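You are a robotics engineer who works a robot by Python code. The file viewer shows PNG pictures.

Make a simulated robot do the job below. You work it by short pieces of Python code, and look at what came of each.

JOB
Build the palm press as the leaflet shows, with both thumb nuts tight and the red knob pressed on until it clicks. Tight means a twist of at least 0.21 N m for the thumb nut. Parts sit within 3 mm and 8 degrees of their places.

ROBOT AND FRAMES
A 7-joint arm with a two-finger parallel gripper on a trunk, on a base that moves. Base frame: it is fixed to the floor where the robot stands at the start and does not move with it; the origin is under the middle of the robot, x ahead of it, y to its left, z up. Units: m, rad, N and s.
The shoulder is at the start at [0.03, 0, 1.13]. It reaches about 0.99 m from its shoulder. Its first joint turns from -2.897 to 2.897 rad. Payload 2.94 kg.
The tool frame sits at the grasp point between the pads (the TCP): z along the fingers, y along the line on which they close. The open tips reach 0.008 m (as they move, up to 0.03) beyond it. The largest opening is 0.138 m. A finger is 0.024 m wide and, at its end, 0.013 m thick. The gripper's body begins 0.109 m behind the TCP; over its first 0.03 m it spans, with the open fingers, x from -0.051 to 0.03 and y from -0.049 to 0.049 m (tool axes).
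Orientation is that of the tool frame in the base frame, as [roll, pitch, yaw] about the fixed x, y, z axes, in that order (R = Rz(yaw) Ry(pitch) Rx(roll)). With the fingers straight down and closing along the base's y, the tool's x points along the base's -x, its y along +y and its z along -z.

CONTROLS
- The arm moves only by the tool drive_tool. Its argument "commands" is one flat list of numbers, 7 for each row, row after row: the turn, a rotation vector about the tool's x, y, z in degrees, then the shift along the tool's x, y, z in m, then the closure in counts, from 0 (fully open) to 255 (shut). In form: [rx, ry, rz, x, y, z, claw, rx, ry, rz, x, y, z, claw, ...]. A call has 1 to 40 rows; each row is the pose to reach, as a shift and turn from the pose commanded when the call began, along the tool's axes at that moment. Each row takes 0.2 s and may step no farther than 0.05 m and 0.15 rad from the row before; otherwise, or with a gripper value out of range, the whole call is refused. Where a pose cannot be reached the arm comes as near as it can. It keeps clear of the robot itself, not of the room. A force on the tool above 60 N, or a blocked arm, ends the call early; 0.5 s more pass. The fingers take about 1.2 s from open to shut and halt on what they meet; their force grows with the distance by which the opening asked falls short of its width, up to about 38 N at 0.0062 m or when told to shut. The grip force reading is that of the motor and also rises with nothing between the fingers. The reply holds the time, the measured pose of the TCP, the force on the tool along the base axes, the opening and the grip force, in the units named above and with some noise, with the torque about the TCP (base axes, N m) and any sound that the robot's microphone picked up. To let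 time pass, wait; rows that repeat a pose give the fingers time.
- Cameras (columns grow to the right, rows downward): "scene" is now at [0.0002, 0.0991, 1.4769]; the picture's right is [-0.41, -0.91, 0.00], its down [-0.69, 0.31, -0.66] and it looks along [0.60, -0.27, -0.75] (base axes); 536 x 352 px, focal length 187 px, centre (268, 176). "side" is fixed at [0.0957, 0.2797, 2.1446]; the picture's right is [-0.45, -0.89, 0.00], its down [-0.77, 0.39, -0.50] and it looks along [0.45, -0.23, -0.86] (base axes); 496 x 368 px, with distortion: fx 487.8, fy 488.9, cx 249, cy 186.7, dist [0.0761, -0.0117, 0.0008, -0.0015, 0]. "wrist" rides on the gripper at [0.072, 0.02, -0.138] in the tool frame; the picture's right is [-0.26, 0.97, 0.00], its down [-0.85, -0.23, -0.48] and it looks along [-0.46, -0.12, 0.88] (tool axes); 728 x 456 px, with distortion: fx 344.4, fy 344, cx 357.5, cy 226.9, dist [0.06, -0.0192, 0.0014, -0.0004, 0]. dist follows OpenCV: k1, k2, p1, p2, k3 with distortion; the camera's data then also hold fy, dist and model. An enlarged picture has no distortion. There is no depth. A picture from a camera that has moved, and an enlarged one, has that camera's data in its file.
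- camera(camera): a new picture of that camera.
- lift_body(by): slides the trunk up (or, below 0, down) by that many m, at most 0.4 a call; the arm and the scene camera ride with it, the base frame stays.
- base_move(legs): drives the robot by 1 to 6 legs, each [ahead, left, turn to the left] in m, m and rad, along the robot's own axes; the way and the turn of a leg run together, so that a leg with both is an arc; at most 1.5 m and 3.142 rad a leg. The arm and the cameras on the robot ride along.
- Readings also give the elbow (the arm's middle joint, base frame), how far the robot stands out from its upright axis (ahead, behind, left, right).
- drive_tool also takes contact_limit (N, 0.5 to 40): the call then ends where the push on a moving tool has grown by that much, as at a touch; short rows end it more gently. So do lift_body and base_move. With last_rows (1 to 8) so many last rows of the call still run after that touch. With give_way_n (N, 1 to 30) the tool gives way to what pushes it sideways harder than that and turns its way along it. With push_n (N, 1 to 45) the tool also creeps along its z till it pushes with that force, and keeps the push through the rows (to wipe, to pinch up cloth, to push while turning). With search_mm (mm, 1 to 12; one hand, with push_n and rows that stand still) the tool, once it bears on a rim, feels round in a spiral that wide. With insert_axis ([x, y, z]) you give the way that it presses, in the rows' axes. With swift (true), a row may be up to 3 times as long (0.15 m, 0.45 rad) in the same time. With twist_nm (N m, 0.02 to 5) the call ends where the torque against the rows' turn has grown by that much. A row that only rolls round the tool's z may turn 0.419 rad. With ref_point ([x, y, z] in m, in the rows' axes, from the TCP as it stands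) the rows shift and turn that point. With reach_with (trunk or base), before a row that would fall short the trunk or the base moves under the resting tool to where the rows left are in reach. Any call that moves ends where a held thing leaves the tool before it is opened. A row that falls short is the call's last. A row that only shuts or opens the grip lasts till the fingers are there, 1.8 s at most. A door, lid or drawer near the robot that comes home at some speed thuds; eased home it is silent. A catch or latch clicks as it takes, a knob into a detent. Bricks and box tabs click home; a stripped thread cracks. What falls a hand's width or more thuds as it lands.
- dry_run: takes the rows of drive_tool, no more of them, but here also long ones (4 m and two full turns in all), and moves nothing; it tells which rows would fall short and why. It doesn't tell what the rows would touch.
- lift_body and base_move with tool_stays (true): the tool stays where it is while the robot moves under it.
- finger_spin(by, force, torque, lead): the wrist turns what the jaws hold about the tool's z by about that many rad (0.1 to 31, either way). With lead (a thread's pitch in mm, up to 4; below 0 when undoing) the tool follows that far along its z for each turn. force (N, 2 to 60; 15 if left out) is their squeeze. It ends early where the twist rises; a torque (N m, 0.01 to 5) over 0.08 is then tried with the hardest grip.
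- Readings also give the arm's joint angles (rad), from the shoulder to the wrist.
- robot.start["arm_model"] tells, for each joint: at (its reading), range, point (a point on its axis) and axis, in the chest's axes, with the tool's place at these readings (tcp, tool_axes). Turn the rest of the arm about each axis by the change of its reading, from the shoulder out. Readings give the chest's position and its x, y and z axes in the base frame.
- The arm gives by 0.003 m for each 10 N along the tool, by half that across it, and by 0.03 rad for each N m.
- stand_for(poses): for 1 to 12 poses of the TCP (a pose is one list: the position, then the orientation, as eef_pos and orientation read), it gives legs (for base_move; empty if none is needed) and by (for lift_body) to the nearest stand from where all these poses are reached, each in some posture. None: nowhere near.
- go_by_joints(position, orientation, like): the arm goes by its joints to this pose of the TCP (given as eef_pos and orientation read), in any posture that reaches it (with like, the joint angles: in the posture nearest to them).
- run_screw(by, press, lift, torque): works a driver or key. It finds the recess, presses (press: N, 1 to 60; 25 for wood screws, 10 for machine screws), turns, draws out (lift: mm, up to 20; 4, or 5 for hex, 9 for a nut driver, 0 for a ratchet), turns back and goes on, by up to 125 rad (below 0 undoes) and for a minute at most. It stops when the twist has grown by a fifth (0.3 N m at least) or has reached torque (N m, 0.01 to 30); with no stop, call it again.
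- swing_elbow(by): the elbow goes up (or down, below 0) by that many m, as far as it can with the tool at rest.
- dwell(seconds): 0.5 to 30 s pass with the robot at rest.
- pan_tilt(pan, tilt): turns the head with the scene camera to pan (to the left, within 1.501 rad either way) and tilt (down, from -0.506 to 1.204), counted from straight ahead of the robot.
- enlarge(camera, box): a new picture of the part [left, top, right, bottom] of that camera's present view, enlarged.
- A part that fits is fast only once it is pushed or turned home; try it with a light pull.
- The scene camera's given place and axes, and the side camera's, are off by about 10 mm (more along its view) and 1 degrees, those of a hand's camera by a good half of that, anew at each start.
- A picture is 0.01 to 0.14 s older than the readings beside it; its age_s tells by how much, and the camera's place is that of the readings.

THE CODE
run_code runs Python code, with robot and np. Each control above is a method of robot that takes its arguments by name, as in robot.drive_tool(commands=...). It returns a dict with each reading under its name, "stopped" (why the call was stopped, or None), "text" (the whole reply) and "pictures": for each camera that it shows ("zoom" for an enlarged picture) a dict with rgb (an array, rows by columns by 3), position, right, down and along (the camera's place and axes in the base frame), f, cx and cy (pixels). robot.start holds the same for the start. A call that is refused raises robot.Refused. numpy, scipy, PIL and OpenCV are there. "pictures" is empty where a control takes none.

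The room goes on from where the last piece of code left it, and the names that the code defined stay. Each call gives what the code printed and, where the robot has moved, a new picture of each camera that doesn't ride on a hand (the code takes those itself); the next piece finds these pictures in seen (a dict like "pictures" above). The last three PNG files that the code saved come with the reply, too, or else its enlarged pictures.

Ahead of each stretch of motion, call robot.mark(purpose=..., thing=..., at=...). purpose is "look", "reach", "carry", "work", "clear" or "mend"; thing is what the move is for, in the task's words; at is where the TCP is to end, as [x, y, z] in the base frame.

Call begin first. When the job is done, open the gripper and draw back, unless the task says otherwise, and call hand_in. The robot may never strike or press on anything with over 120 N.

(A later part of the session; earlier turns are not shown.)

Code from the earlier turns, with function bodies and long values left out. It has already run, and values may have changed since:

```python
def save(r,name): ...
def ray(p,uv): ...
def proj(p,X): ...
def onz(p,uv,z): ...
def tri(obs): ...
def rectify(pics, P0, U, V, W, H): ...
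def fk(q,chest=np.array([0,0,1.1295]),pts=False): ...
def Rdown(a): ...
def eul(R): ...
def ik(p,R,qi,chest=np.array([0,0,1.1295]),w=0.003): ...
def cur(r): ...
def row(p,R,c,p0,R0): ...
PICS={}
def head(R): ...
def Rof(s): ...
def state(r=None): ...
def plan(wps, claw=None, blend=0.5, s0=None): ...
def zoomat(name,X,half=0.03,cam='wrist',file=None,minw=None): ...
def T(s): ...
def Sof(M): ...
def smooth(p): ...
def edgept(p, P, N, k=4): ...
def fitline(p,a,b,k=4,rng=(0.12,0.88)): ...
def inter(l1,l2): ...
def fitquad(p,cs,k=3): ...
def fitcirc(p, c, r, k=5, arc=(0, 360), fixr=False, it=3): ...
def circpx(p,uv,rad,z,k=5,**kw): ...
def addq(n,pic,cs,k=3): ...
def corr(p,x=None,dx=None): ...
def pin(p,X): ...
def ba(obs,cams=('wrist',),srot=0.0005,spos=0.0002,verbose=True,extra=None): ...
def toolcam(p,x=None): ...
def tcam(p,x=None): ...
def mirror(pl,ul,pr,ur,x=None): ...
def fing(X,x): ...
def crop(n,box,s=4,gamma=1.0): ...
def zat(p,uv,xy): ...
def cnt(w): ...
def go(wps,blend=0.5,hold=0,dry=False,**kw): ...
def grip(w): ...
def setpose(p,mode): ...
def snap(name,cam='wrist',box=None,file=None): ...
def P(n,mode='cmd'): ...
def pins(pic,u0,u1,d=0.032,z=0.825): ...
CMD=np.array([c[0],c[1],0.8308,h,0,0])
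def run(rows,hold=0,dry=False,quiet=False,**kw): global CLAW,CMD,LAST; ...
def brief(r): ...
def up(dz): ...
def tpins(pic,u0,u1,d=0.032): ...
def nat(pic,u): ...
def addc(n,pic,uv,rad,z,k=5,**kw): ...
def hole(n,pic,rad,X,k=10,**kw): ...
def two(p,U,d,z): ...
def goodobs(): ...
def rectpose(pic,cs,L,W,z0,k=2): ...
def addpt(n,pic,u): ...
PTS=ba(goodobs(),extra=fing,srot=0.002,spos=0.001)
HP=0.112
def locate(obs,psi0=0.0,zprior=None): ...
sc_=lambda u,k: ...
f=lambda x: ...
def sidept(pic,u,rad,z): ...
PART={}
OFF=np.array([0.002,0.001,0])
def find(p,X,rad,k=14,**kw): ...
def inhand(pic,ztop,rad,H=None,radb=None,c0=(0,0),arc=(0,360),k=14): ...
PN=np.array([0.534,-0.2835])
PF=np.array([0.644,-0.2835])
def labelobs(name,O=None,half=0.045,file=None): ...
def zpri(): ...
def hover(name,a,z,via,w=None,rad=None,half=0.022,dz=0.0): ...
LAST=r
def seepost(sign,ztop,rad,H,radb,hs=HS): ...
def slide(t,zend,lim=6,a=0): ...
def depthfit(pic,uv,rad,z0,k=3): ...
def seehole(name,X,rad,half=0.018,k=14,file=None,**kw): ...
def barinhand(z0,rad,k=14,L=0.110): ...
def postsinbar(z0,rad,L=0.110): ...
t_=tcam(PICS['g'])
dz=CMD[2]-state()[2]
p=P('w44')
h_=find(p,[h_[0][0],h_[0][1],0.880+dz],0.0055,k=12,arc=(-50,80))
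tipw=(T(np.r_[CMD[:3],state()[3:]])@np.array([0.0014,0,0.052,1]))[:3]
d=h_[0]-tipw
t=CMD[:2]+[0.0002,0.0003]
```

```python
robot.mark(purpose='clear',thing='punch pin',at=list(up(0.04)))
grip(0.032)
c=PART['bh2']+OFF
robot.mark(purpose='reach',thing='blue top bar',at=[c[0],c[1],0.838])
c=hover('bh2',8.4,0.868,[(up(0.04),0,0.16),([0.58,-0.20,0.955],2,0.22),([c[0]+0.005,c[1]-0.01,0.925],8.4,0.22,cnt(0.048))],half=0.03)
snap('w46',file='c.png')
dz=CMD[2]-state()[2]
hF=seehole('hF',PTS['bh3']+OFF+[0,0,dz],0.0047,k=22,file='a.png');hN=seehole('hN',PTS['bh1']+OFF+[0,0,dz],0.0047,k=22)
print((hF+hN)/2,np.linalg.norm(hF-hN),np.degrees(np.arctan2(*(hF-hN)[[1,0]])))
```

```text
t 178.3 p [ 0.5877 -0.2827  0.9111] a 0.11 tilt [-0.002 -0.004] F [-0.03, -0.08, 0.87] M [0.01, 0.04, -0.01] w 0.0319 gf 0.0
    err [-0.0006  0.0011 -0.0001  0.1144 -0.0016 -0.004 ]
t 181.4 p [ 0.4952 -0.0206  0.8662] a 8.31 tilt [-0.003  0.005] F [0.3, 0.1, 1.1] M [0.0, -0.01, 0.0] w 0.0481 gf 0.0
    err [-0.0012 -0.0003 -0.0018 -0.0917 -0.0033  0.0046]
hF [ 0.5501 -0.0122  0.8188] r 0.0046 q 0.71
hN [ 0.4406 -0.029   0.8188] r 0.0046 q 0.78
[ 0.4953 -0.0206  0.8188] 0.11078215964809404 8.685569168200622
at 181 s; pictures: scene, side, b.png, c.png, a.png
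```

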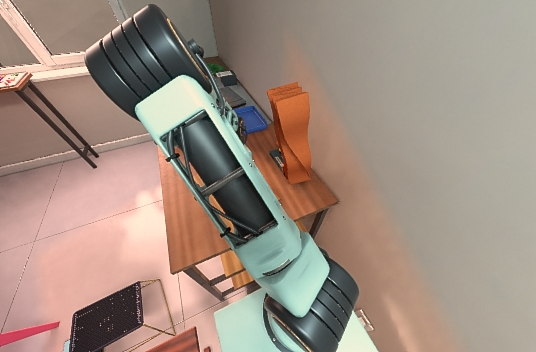

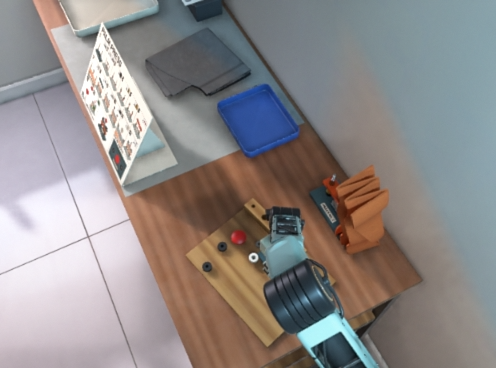

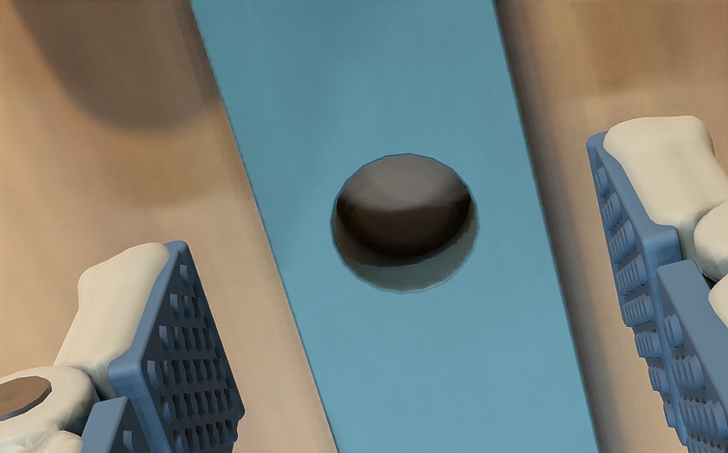

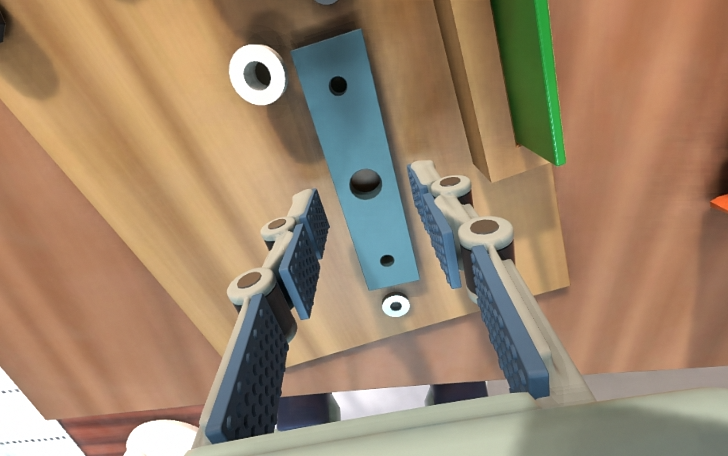

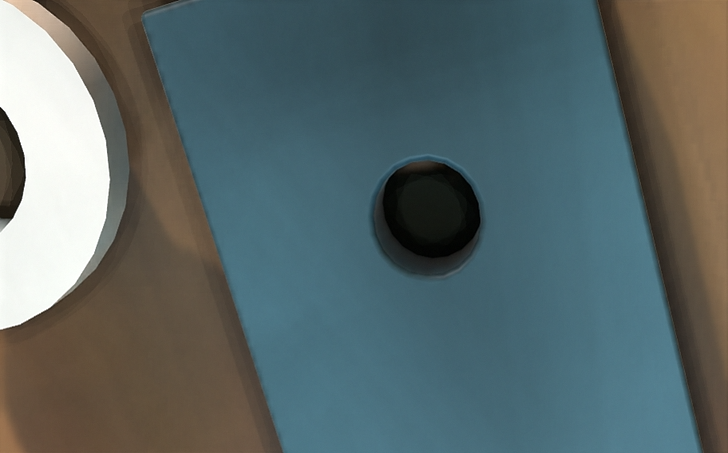

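```python
snap('w46white',box=[195,35,320,113])
go([([0.4957,-0.0206,0.8388],8.6,0.06)],blend=0.3)
grip(0.031)
robot.mark(purpose='carry',thing='blue top bar',at=[0.589,-0.284,0.936])
go([(up(0.035),8.6,0.06)],blend=0.4)
U=barinhand(0.020,0.0046,k=16)
```

```text
t 182.5 p [ 0.4932 -0.02    0.8376] a 8.82 tilt [-0.001  0.002] F [-0.2, 0.2, 2.0] M [0.07, -0.02, 0.0] w 0.0476 gf 0.0
    err [-0.0025  0.0006 -0.0012  0.2236 -0.0009  0.0019]
t 183.6 p [ 0.4932 -0.02    0.8378] a 8.82 tilt [-0.002  0.001] F [-0.03, -0.42, 1.43] M [0.0, 0.01, -0.02] w 0.0356 gf 29.4
    err [-0.0025  0.0006 -0.001   0.2236 -0.0017  0.0007]
t 184.9 p [ 0.4947 -0.0197  0.8726] a 8.82 tilt [-0.001  0.001] F [-0.4, 0.2, -2.3] M [0.01, 0.0, -0.03] w 0.0356 gf 29.4
    err [-0.001   0.0009 -0.0012  0.2236 -0.0007  0.0009]
bF [0.0566 0.0002 0.02  ] r 0.0047 q 0.64
bN [-0.0544 -0.0001  0.02  ] r 0.0048 q 0.71
mid [0.0011 0.     0.02  ] len 0.1110 yaw 0.16
at 185 s; pictures: scene, side, a.png
```

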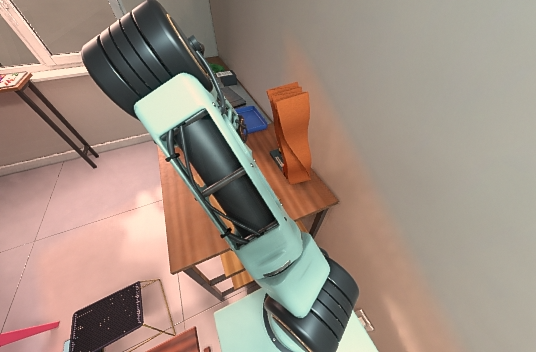

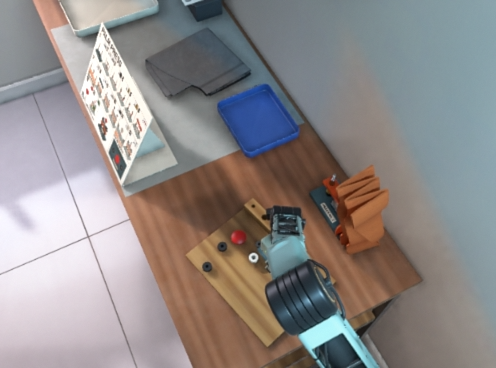

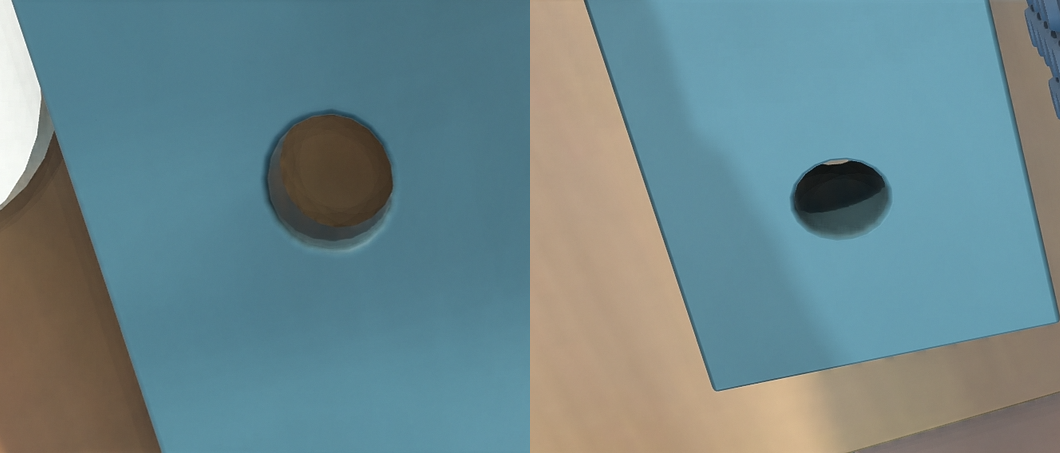

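```python
go([([0.505,-0.04,0.93],8,0.13),([0.565,-0.16,0.965],2,0.15),([0.584,-0.235,0.98],0,0.14),([0.5878,-0.2842,0.970],0.05,0.08)],blend=0.7)
snap('w47',file='c.png')
if not LAST['stopped']:U=barinhand(0.0195,0.0047,k=8)
```

```text
t 188.6 p [ 0.5873 -0.2831  0.9676] a 0.34 tilt [0.001 0.001] F [0.6, 0.1, -0.5] M [0.04, -0.01, 0.04] w 0.0356 gf 30.1
    err [-0.0005  0.0011 -0.0024  0.2938  0.0006  0.001 ]
bF [ 0.0554 -0.0001  0.0195] r 0.0044 q 0.51
bN [-0.054  -0.      0.0195] r 0.0048 q 0.78
mid [ 0.0007 -0.      0.0195] len 0.1094 yaw -0.03
at 189 s; pictures: scene, side, c.png, a.png
```

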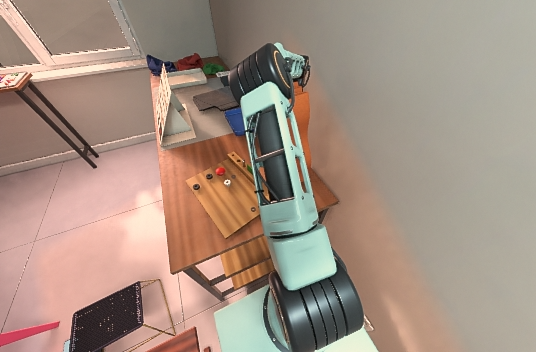

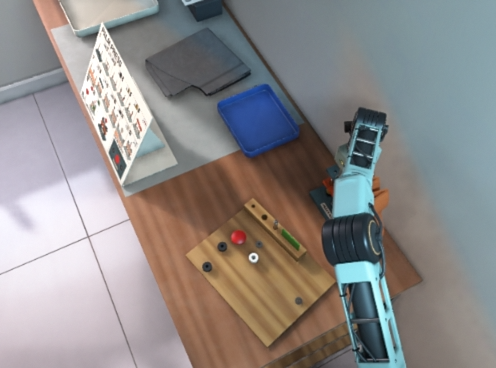

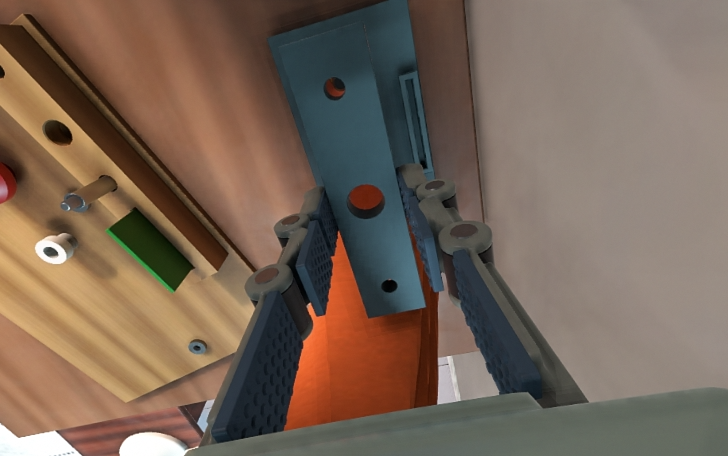

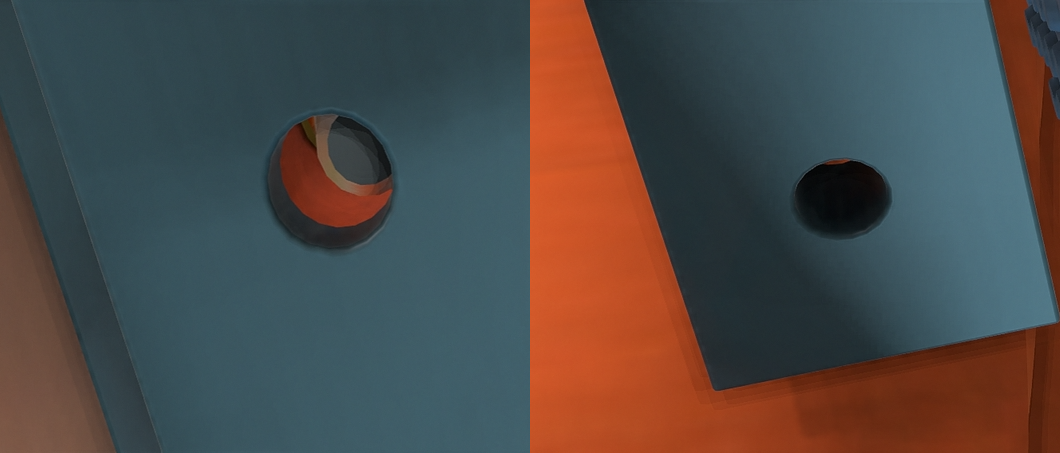

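```python
tF=tcam(PICS['bF']);zt=state()[2]-0.931
a=fitcirc(tF,onz(tF,(465,146),zt),0.003,4,arc=(130,290),fixr=True);a2=fitcirc(tF,a[0],0.004,3,arc=(140,280),fixr=True);print(a,a2)
hF=fitcirc(tF,onz(tF,(431,181),0.0195),0.0049,2);print(hF)
tN=tcam(PICS['bN']);hN=fitcirc(tN,onz(tN,(411,199),0.0195),0.0049,2);print(hN)
print('corners',onz(tN,(286,390),0.0195),onz(tN,(628,322),0.0195))
snap('w47s',box=[330,0,480,190],file='a.png');snap('w47e',box=[250,0,440,119],file='b.png');
```

```text
(array([0.0569, 0.0022, 0.0366]), 0.003, np.float64(0.875)) (array([0.0571, 0.0024, 0.0366]), 0.004, np.float64(0.8194444444444444))
(array([0.0565, 0.0003, 0.0195]), np.float64(0.004690573774996916), np.float64(0.6388888888888888))
(array([-0.054 ,  0.    ,  0.0195]), np.float64(0.004768061418072774), np.float64(0.75))
corners [-0.0743 -0.0177  0.0195] [-0.0745  0.0177  0.0195]
at 189 s; pictures: a.png, b.png
```

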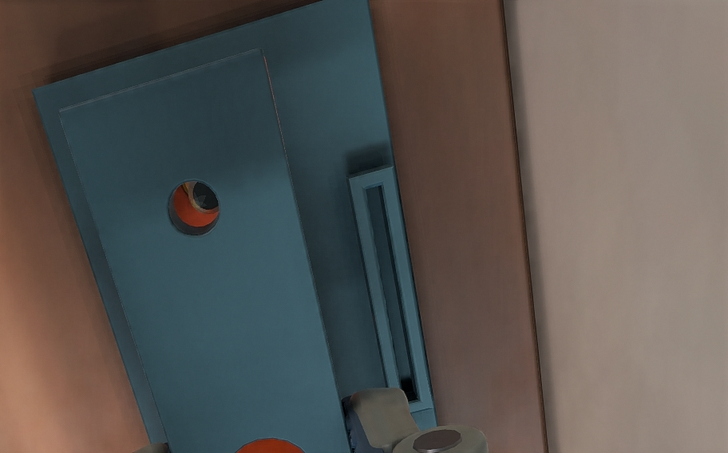

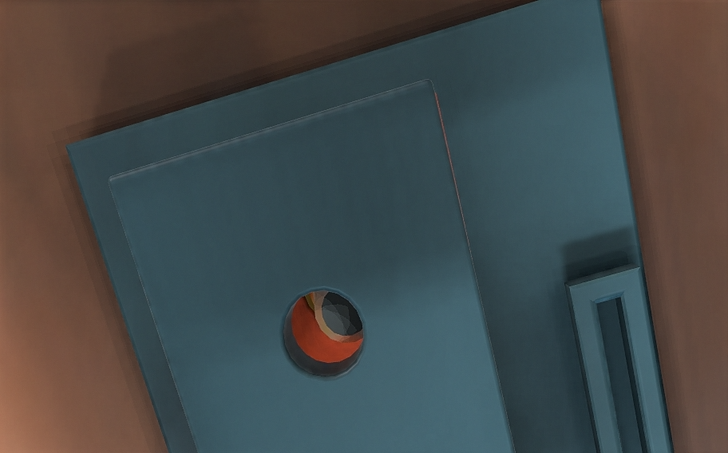

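```python
def edgehead(pic,a,b,z,k=3,tool=False):
    p=tcam(PICS[pic]) if tool else P(pic);l=fitline(PICS[pic],a,b,k);A,B_=[onz(p,u,z) for u in l];d=A-B_
    return round((np.degrees(np.arctan2(d[1],d[0]))+45)%90-45,2),((A+B_)/2).round(4)
zb=zpri();zbar=CMD[2]-0.0195
print('base left',edgehead('w47s',(34,90),(142,445),zb),'base far',edgehead('w47e',(66,146),(530,2),zb),'base right',edgehead('w47s',(369,2),(392,160),zb),'slot',edgehead('w47s',(393,170),(433,405),zb+0.01))
print('bar right',edgehead('w47s',(265,52),(345,420),zbar),'bar far',edgehead('w47e',(110,178),(431,79),zbar),'bar left',edgehead('w47s',(60,112),(163,440),zbar))
```

```text
base left (np.float64(-0.56), array([ 0.6182, -0.2341,  0.8214])) base far (np.float64(-0.09), array([ 0.6774, -0.2801,  0.8214])) base right (np.float64(-0.2), array([ 0.6519, -0.3374,  0.8214])) slot (np.float64(-0.27), array([ 0.5898, -0.3356,  0.8314]))
bar right (np.float64(-0.17), array([ 0.6315, -0.3019,  0.9505])) bar far (np.float64(0.18), array([ 0.6654, -0.2842,  0.9505])) bar left (np.float64(0.3), array([ 0.6342, -0.2662,  0.9505]))
at 189 s; pictures: none, as the robot has not moved
```

```python
t=CMD[:2]+[0.0006,-0.0015];a_=CMD[3]-0.35
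go([([t[0],t[1],0.9668],a_,0.015)],blend=0.2)
zoomat('bF',(T(CMD)@np.array([0.056,0,0.025,1]))[:3],half=0.012,file='a.png')
tF=tcam(PICS['bF']);zt=state()[2]-0.931
a=find(tF,[0.0565,0.0006,zt],0.003,k=14,arc=(110,300));print(a)
```

```text
t 189.5 p [ 0.5868 -0.2848  0.9664] a -0.17 tilt [ 0.001 -0.   ] F [-0.1, 0.5, -1.7] M [-0.03, -0.02, -0.02] w 0.0356 gf 29.3
    err [-0.0016  0.0009 -0.0004  0.1281  0.0006 -0.    ]
(array([ 0.056 , -0.0004,  0.0354]), np.float64(0.002975205780747667), np.float64(1.0))
at 190 s; pictures: scene, side, a.png
```

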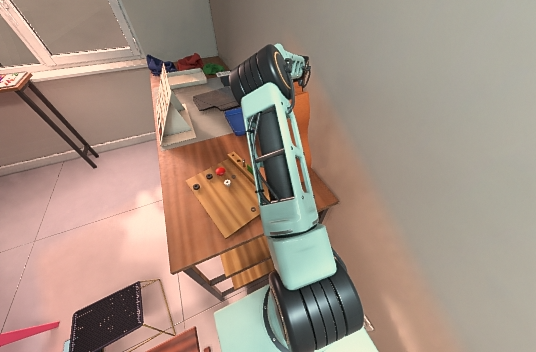

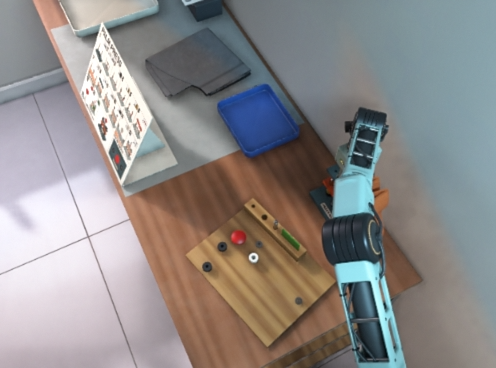

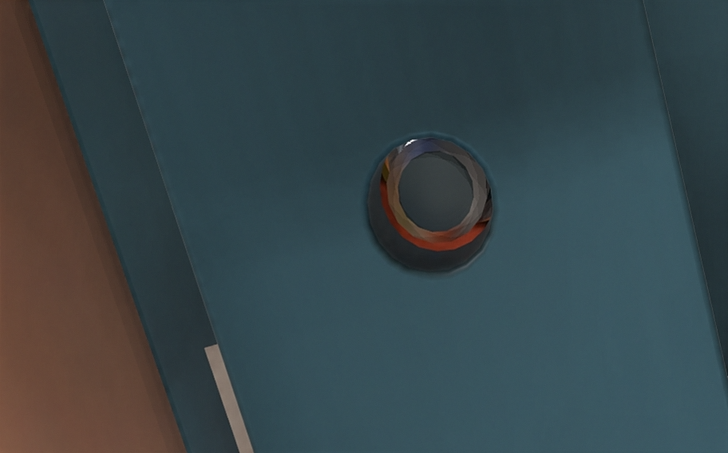

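```python
t=CMD[:2]+[-0.0003,0.0005]
go([([t[0],t[1],0.965],a_,0.012),([t[0],t[1],0.930],a_,0.02)],blend=0.1,contact_limit=6)
snap('w48',file='b.png');pp=postsinbar(0.0195,0.0047)
```

```text
t 192.1 p [ 0.5882 -0.2843  0.9352] a -0.17 tilt [ 0.001 -0.001] F [-0.2, 1.1, 0.4] M [0.01, -0.1, 0.03] w 0.0356 gf 30.0
    ["stopped in row 10: the force on the tool changed by as much as was asked; the commanded pose now lies on the row's line, as far along as the tool got"]
    err [ 0.0001  0.0009  0.      0.1281  0.0006 -0.001 ]
bF post top [0.056  0.0008 0.0042] r 0.0030 q 0.38
bN post top [-0.0544 -0.0004  0.0042] r 0.0030 q 1.00
at 192 s; pictures: scene, side, b.png, a.png
```

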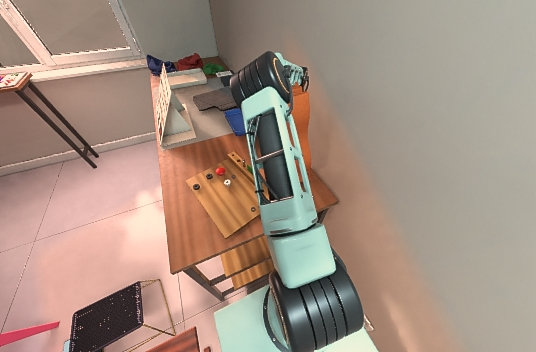

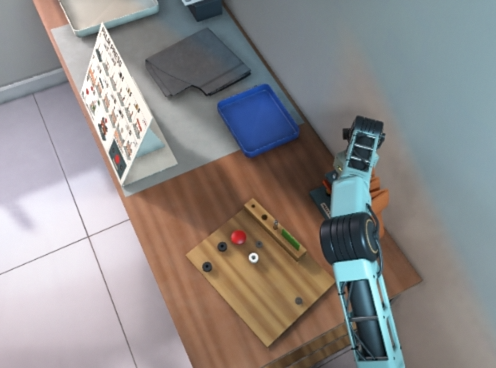

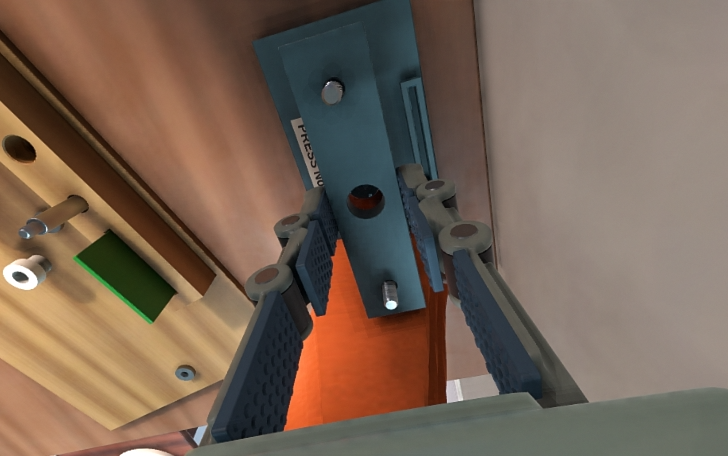

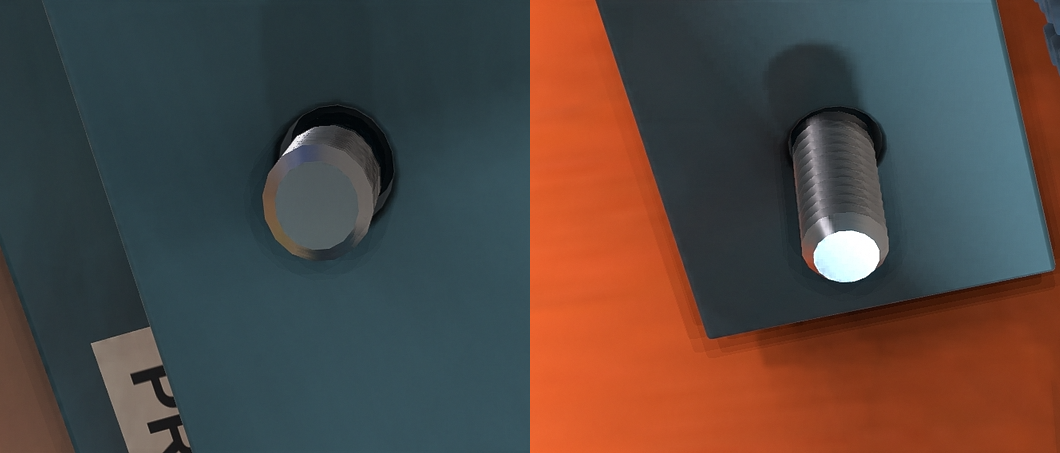

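```python
robot.mark(purpose='clear',thing='blue top bar',at=list(up(0.04)))
grip(0.044)
c=PART['wash1']+OFF
robot.mark(purpose='reach',thing='washer',at=[c[0],c[1],0.836])
c=hover('wash1',10,0.860,[(up(0.045),0,0.16),([0.54,-0.20,0.975],2,0.22),([c[0]+0.015,c[1]-0.02,0.905],10,0.22,cnt(0.030))],half=0.018)
dz=CMD[2]-state()[2];p=P('h')
top=find(p,[c[0],c[1],0.8097+dz],0.010,k=25);print(top,fitcirc(p,top[0],0.0044,4))
for H in (0.003,0.004,0.005):print(H,fitcirc(p,top[0]-[0,0,H],0.010,5,arc=(-30,60),fixr=True))
```

```text
t 192.7 p [ 0.5863 -0.286   0.9357] a -0.17 tilt [ 0.001 -0.001] F [-0.12, 0.07, -0.25] M [-0.01, -0.01, -0.02] w 0.0435 gf 0.1
    err [-0.0018 -0.0008  0.0005  0.1281  0.0006 -0.001 ]
t 195.8 p [ 0.3948 -0.0311  0.8593] a 10.14 tilt [-0.001 -0.001] F [0.1, -0.4, 0.2] M [0.02, -0.01, 0.02] w 0.0296 gf 0.2
    err [-0.0012  0.0006 -0.0007  0.1413 -0.0014 -0.0013]
(array([ 0.3962, -0.0324,  0.8104]), np.float64(0.00996222290467517), np.float64(1.0)) (array([ 0.3962, -0.0324,  0.8104]), np.float64(0.004356214732940018), np.float64(1.0))
0.003 (array([ 0.3966, -0.0324,  0.8074]), 0.01, np.float64(1.0))
0.004 (array([ 0.3963, -0.0324,  0.8064]), 0.01, np.float64(1.0))
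0.005 (array([ 0.396 , -0.0324,  0.8054]), 0.01, np.float64(1.0))
at 196 s; pictures: scene, side, b.png
```

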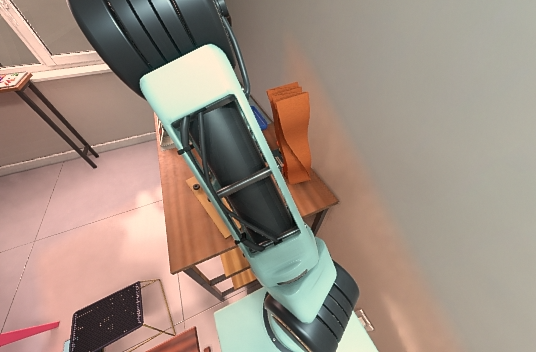

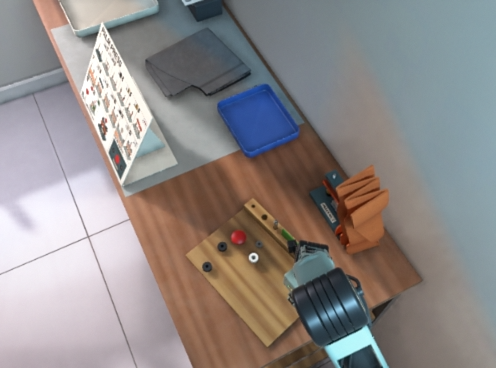

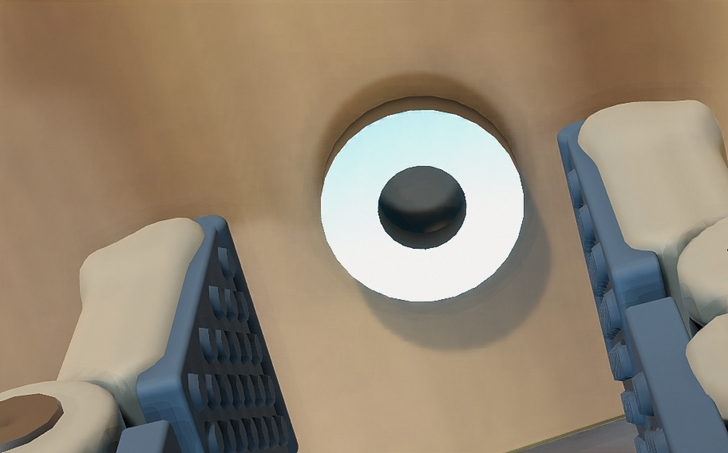

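```python
def pickthin(c,a,w):
    go([([c[0],c[1],0.841],a,0.025),([c[0],c[1],0.831],a,0.012)],blend=0.1,contact_limit=2.5)
    s=CMD.copy();s[2]+=0.0005
    run([(s,cnt(w))])
    zoomat('g',up(-0.028),half=0.02,file='a.png')
    m,q_=depthfit('g',proj(tcam(PICS['g']),find(tcam(PICS['g']),[0,0,0.0265],0.010,k=20)[0])[0],0.010,0.0265);print('in hand',m,q_);return m
m=pickthin(top[0],10,0.0168)
```

```text
t 197.8 p [ 0.3936 -0.0317  0.8376] a 10.08 tilt [-0.    -0.001] F [0.0, 0.3, 0.4] M [-0.01, 0.0, -0.02] w 0.0296 gf 0.0
    ["stopped in row 7: the force on the tool changed by as much as was asked; the commanded pose now lies on the row's line, as far along as the tool got"]
    err [-0.0026  0.0007  0.      0.084  -0.0002 -0.0011]
t 198.3 p [ 0.3946 -0.0322  0.8379] a 10.08 tilt [-0.    -0.001] F [-0.7, -0.9, -0.5] M [0.01, 0.01, -0.02] w 0.0199 gf 10.5
    err [-0.0016  0.0002 -0.0002  0.084  -0.0002 -0.0011]
in hand [0.0004 0.0001 0.0266] 0.9305555555555556
at 198 s; pictures: scene, side, a.png
```

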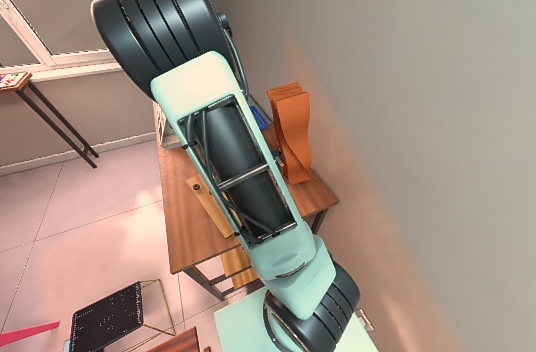

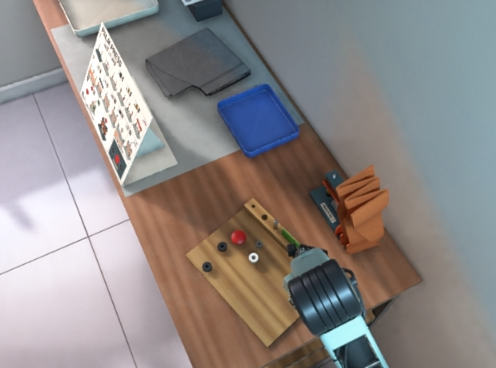

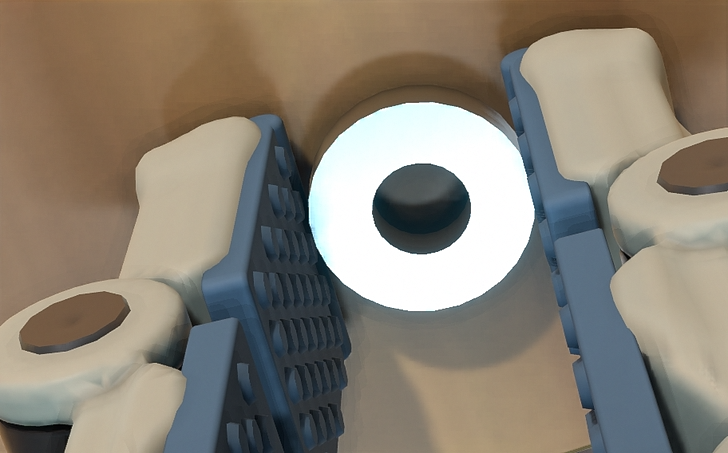

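```python
robot.mark(purpose='carry',thing='washer',at=[PN[0],PN[1],0.947])
go([(up(0.03),10,0.08),([0.45,-0.13,0.93],6,0.16),([0.52,-0.24,0.978],0,0.16),([0.5337,-0.284,0.969],0,0.08)],blend=0.6)
def seeN():
    zoomat('g',up(-0.035)+[0.002,0,0],half=0.018,file='a.png')
    snap('w',file='b.png')
seeN()
```

```text
t 202.0 p [ 0.5314 -0.2827  0.9689] a 0.23 tilt [-0.    -0.004] F [0.8, -0.4, -1.1] M [0.01, 0.05, 0.01] w 0.0199 gf 14.8
    err [-0.0023  0.0013 -0.0001  0.2291 -0.0004 -0.004 ]
at 202 s; pictures: scene, side, a.png, b.png
```

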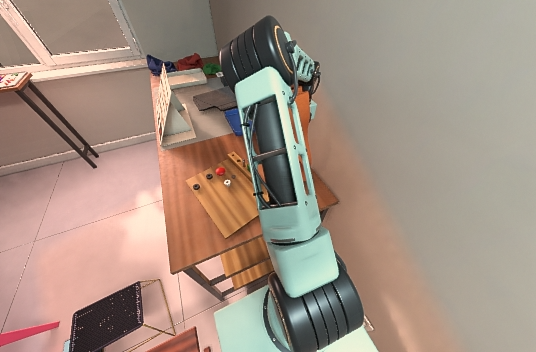

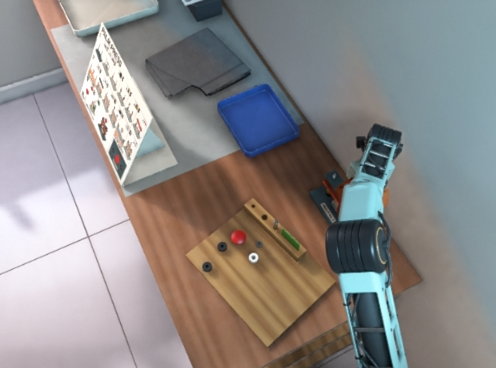

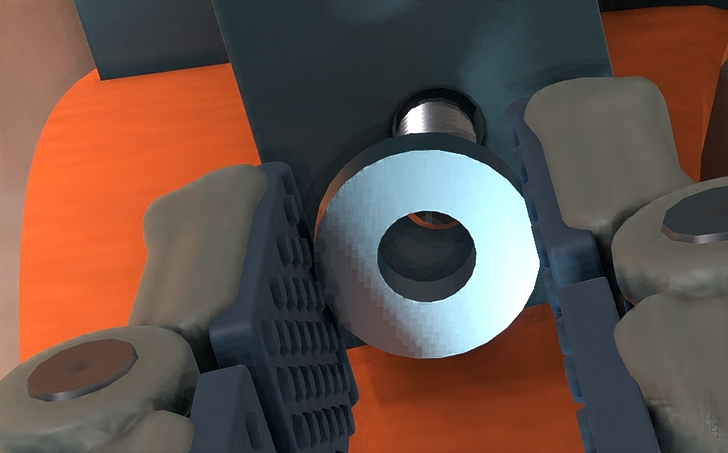

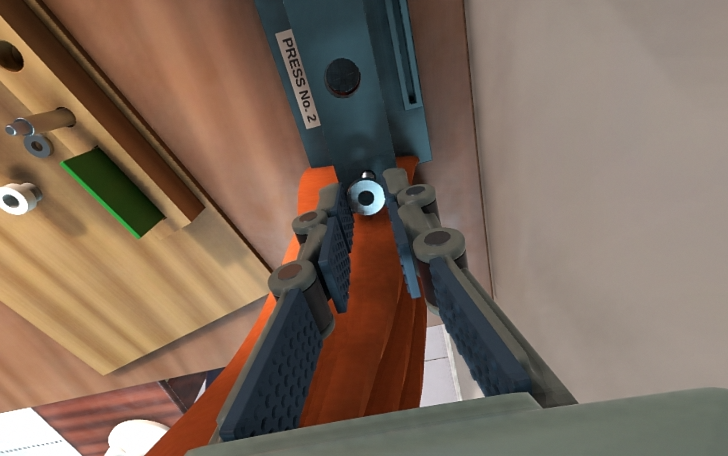

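```python
O=locate(labelobs('L'),zprior=zpri());X=O[:3]+[-0.055,0,0];print('by label',X)
p=P('g');print('bar hole',fitcirc(p,onz(p,(438,131),O[2]+0.0967),0.0048,4,arc=(-80,100)))
print('post top',fitcirc(p,[X[0],X[1],O[2]+HP-0.001],0.004,8,arc=(150,230),fixr=True))
w_=fitcirc(p,onz(p,(427,254),CMD[2]-0.0266),0.010,3);print('washer',w_)
```

```text
press at [ 0.5903 -0.2842  0.8191] psi 0.03 res [ 2.6 -0.1  3.5 -1.7 -3.7  0.6 -2.4  1.3  0.1 -0. ]
by label [ 0.5353 -0.2842  0.8191]
bar hole (array([ 0.5357, -0.2864,  0.9158]), np.float64(0.004706109248490023), np.float64(0.6666666666666666))
post top (array([ 0.5358, -0.2852,  0.9301]), 0.004, np.float64(0.3055555555555556))
washer (array([ 0.5342, -0.2841,  0.9424]), np.float64(0.009984564402274838), np.float64(0.8333333333333334))
at 202 s; pictures: 519_zoom.png
```

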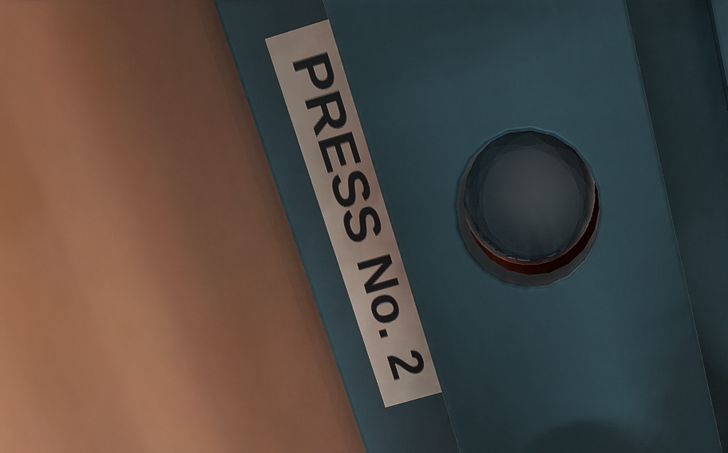

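```python
ob=labelobs('L');O=locate(ob[:2],zprior=zpri());X=O[:3]+[-0.055,0,0];print('by label',X)
t=CMD[:2]+[0.0009,-0.0017]
go([([t[0],t[1],0.9645],0,0.015)],blend=0.2)
zoomat('g',up(-0.033)+[0.002,0,0],half=0.014,file='a.png');
```

```text
press at [ 0.5899 -0.2831  0.8187] psi -0.48 res [ 1.6 -0.2 -1.4  0.2 -2.1 -0.4]
by label [ 0.5349 -0.2831  0.8187]
t 203.0 p [ 0.5336 -0.2837  0.9666] a 0.23 tilt [-0.    -0.004] F [0.5, 0.2, 0.0] M [0.01, -0.01, 0.02] w 0.0199 gf 13.8
    err [-0.001   0.002   0.0021  0.2291 -0.0004 -0.004 ]
at 203 s; pictures: scene, side, a.png
```

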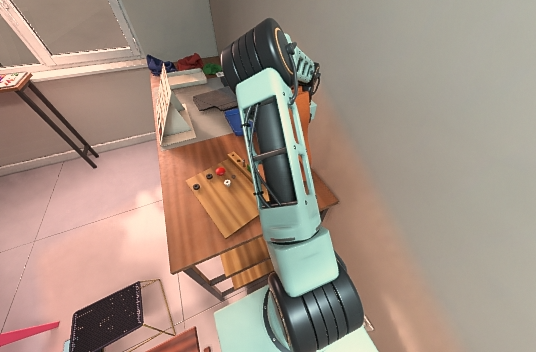

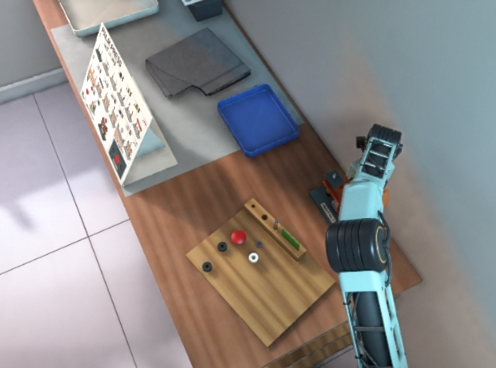

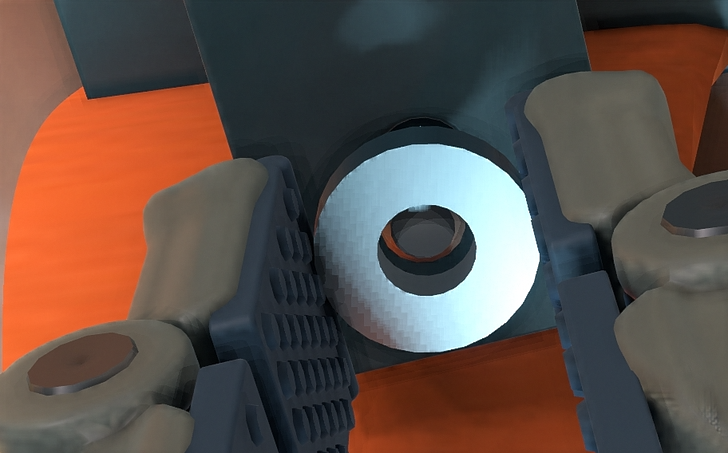

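```python
t_=tcam(PICS['g']);zt=(state()[2]+CMD[2])/2-0.931
a=fitcirc(t_,onz(t_,(423,227),zt),0.003,3,arc=(90,300));a2=fitcirc(t_,a[0]+[0,0,0.001],0.004,3,arc=(110,280));print(zt,a,a2)
d=Rof(CMD)@np.array([a[0][0]-0.0004,a[0][1]-0.0001,0]);print(d)
t=CMD[:2]+d[:2]*0.8
go([([t[0],t[1],0.9635],0,0.01),([t[0],t[1],0.941],0,0.015)],blend=0.1,contact_limit=3)
zoomat('g',up(-0.028),half=0.016,file='a.png');
```

```text
0.03454999999999986 (array([-0.0007, -0.0004,  0.0345]), np.float64(0.0029667258705032727), np.float64(0.9166666666666666)) (array([-0.0005, -0.0004,  0.0355]), np.float64(0.003964467131843706), np.float64(0.9166666666666666))
[-0.0011  0.0005  0.    ]
t 205.2 p [ 0.5333 -0.2842  0.9475] a 0.23 tilt [-0.002 -0.004] F [1.0, 0.0, 0.6] M [-0.01, -0.02, -0.02] w 0.0199 gf 14.3
    ["stopped in row 8: the force on the tool changed by as much as was asked; the commanded pose now lies on the row's line, as far along as the tool got"]
    err [-0.0004  0.0011  0.      0.229  -0.0016 -0.004 ]
at 205 s; pictures: scene, side, a.png
```

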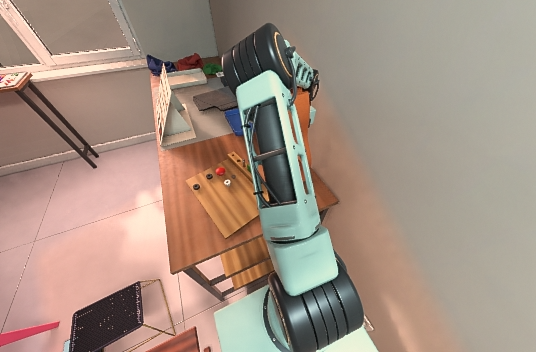

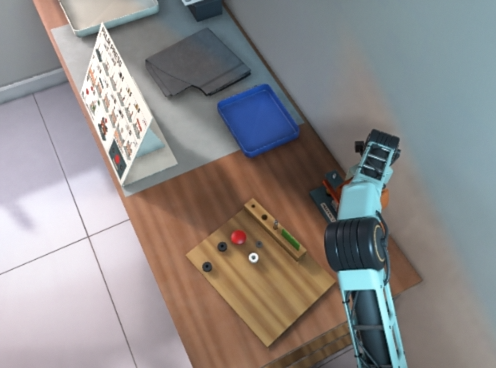

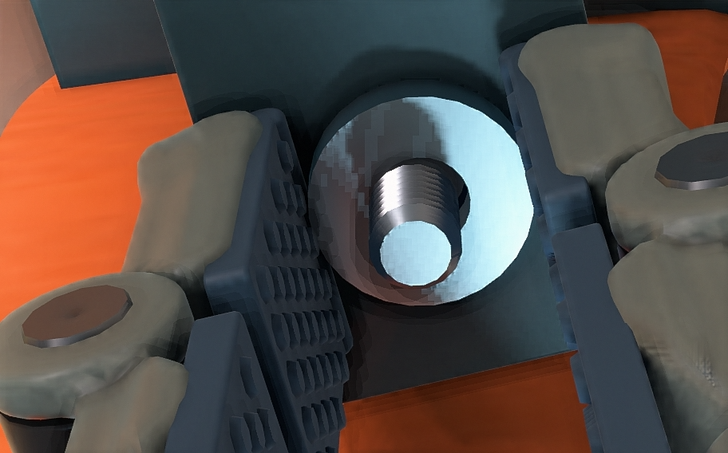

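```python
robot.mark(purpose='clear',thing='washer',at=list(up(0.035)))
grip(0.027)
c=PART['wash2']+OFF
robot.mark(purpose='reach',thing='second washer',at=[c[0],c[1],0.837])
c=hover('wash2',16,0.868,[(up(0.035),0,0.14),([0.56,-0.17,0.975],5,0.22),([c[0]-0.002,c[1]-0.003,0.925],16,0.22)],half=0.018)
snap('w',file='a.png')
dz=CMD[2]-state()[2];p=P('h')
top=find(p,[c[0],c[1],0.8105+dz],0.010,k=25);print(top,fitcirc(p,top[0],0.0044,4))
```

```text
t 205.8 p [ 0.5332 -0.2842  0.9475] a 0.23 tilt [-0.002 -0.004] F [-0.07, 0.17, 0.44] M [0.02, -0.01, 0.01] w 0.0272 gf 0.1
    err [-0.0005  0.0011  0.      0.229  -0.0016 -0.004 ]
t 208.7 p [ 0.5957 -0.012   0.8682] a 15.99 tilt [-0.    -0.001] F [0.0, -0.1, -0.2] M [-0.01, 0.01, -0.01] w 0.0272 gf 0.0
    err [-0.0005  0.0005  0.0002 -0.0145 -0.0003 -0.0011]
(array([ 0.5952, -0.013 ,  0.8103]), np.float64(0.009978362499774353), np.float64(1.0)) (array([ 0.5952, -0.013 ,  0.8103]), np.float64(0.004356314130064917), np.float64(1.0))
at 209 s; pictures: scene, side, b.png, a.png
```

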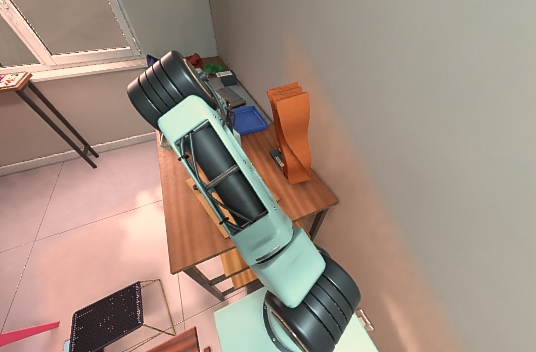

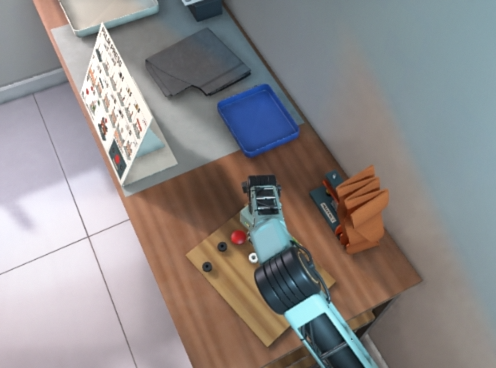

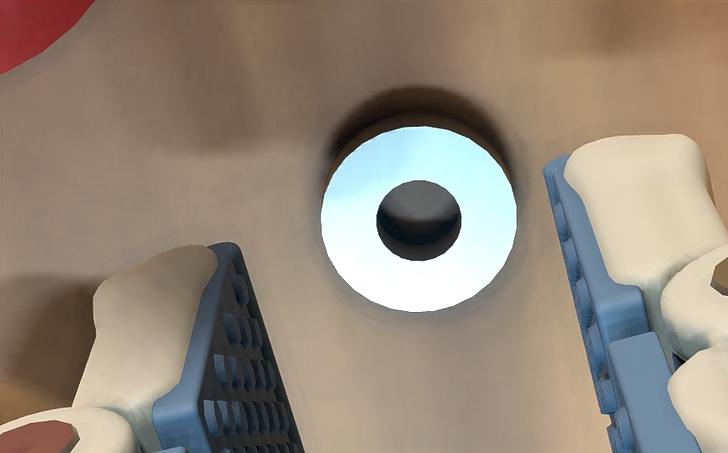

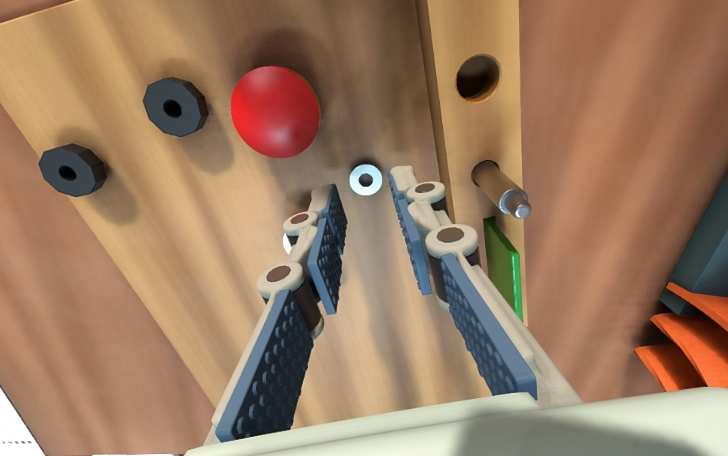

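```python
snap('w49rod',box=[440,145,565,235]);snap('w49nutA',box=[115,68,240,146]);snap('w49nutB',box=[15,130,140,208]);snap('w49knob',box=[200,55,360,165])
m=pickthin(top[0],16,0.0168)
if abs(m[2]-0.0266)<0.0015 and LAST['finger_force']>6:
    robot.mark(purpose='carry',thing='second washer',at=[PF[0],PF[1],0.947])
    go([(up(0.09),16,0.1),([0.625,-0.15,0.96],6,0.16),([0.638,-0.24,0.978],0,0.15),([0.6437,-0.2845,0.967],0,0.07)],blend=0.6)
    zoomat('g',up(-0.033)+[0.002,0,0],half=0.014,file='b.png')
```

```text
t 211.2 p [ 0.5929 -0.013   0.8382] a 15.99 tilt [-0.    -0.001] F [-0.3, 0.6, 0.5] M [-0.01, 0.0, -0.01] w 0.0272 gf 0.0
    ["stopped in row 10: the force on the tool changed by as much as was asked; the commanded pose now lies on the row's line, as far along as the tool got"]
    err [-0.0023 -0.      0.     -0.0145 -0.0003 -0.0011]
t 212.0 p [ 0.5937 -0.0112  0.8379] a 15.99 tilt [-0.    -0.001] F [1.0, 0.4, -0.4] M [0.02, -0.02, 0.0] w 0.0198 gf 13.2
    err [-0.0015  0.0018 -0.0008 -0.0145 -0.0003 -0.0011]
in hand [-0.0006  0.0001  0.0264] 0.875
t 216.1 p [ 0.6413 -0.283   0.967 ] a 0.34 tilt [ 0.003 -0.003] F [-0.3, 0.0, 0.0] M [0.04, -0.01, 0.02] w 0.0198 gf 12.8
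    err [-0.0024  0.0015  0.      0.344   0.0026 -0.003 ]
at 216 s; pictures: scene, side, a.png, b.png
```

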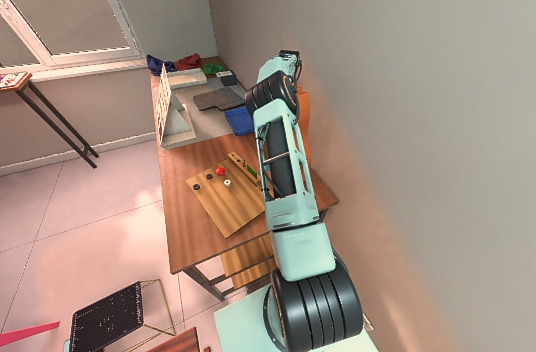

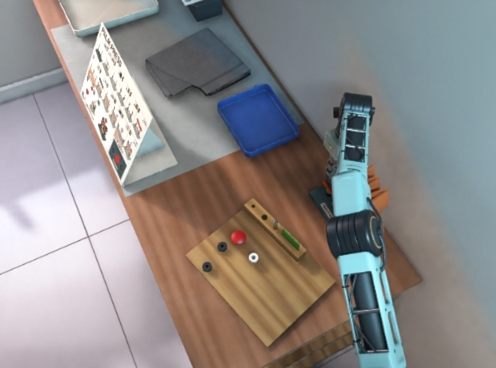

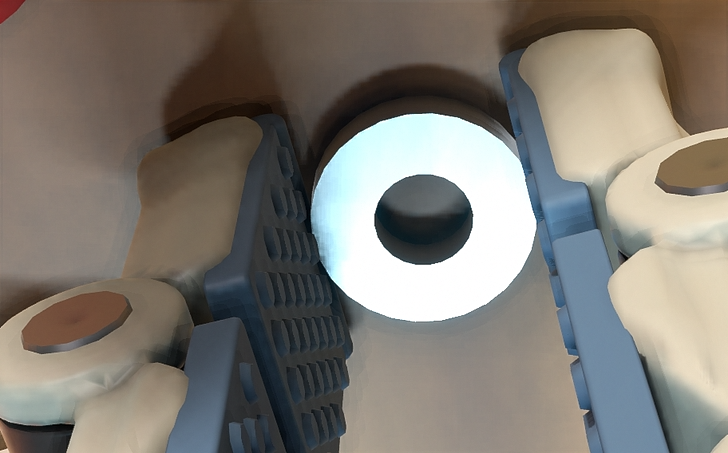

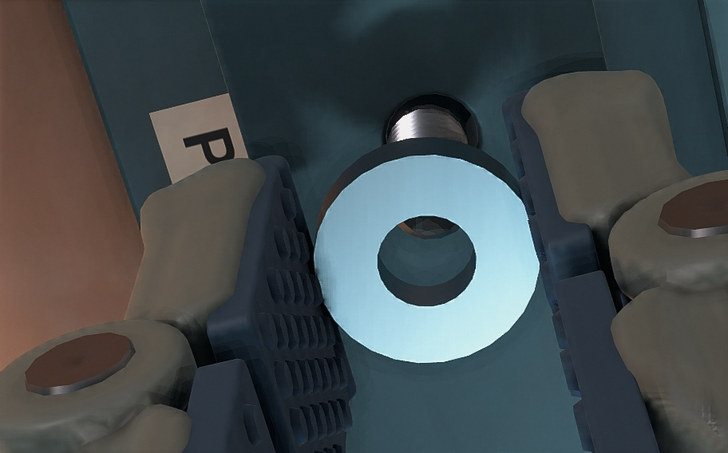

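```python
t_=tcam(PICS['g']);zt=state()[2]-0.931
foot=fitcirc(t_,onz(t_,(428,140),zt+0.0153),0.004,3,arc=(-70,90),fixr=True)
rim=fitcirc(t_,onz(t_,(429,202),zt+0.001),0.004,4,arc=(155,235),fixr=True);print(foot,rim)
e=(foot[0]+rim[0])/2-[-0.0006,0.0001,0];d=Rof(CMD)@np.array([e[0],e[1],0]);print(d)
t=CMD[:2]+np.clip(d[:2],-0.003,0.003)*0.7
go([([t[0],t[1],0.9642],0,0.012)],blend=0.2)
zoomat('g',up(-0.033)+[0.002,0,0],half=0.014,file='a.png')
t_=tcam(PICS['g']);zt=state()[2]-0.931
a=find(t_,[0,0,zt],0.003,k=14,arc=(100,290));print(zt,a)
```

```text
(array([0.0007, 0.001 , 0.0513]), 0.004, np.float64(0.7777777777777778)) (array([0.0009, 0.0011, 0.037 ]), 0.004, np.float64(1.0))
[ 0.0014 -0.001   0.    ]
t 216.7 p [ 0.6429 -0.2851  0.9634] a 0.34 tilt [ 0.001 -0.003] F [-0.1, 0.1, 0.3] M [0.0, -0.02, 0.04] w 0.0198 gf 12.7
    err [-0.0018  0.0001 -0.0008  0.3438  0.0006 -0.003 ]
0.032399999999999984 (array([-0.0001,  0.0001,  0.0324]), np.float64(0.003293548121274395), np.float64(0.7222222222222222))
at 217 s; pictures: scene, side, a.png
```

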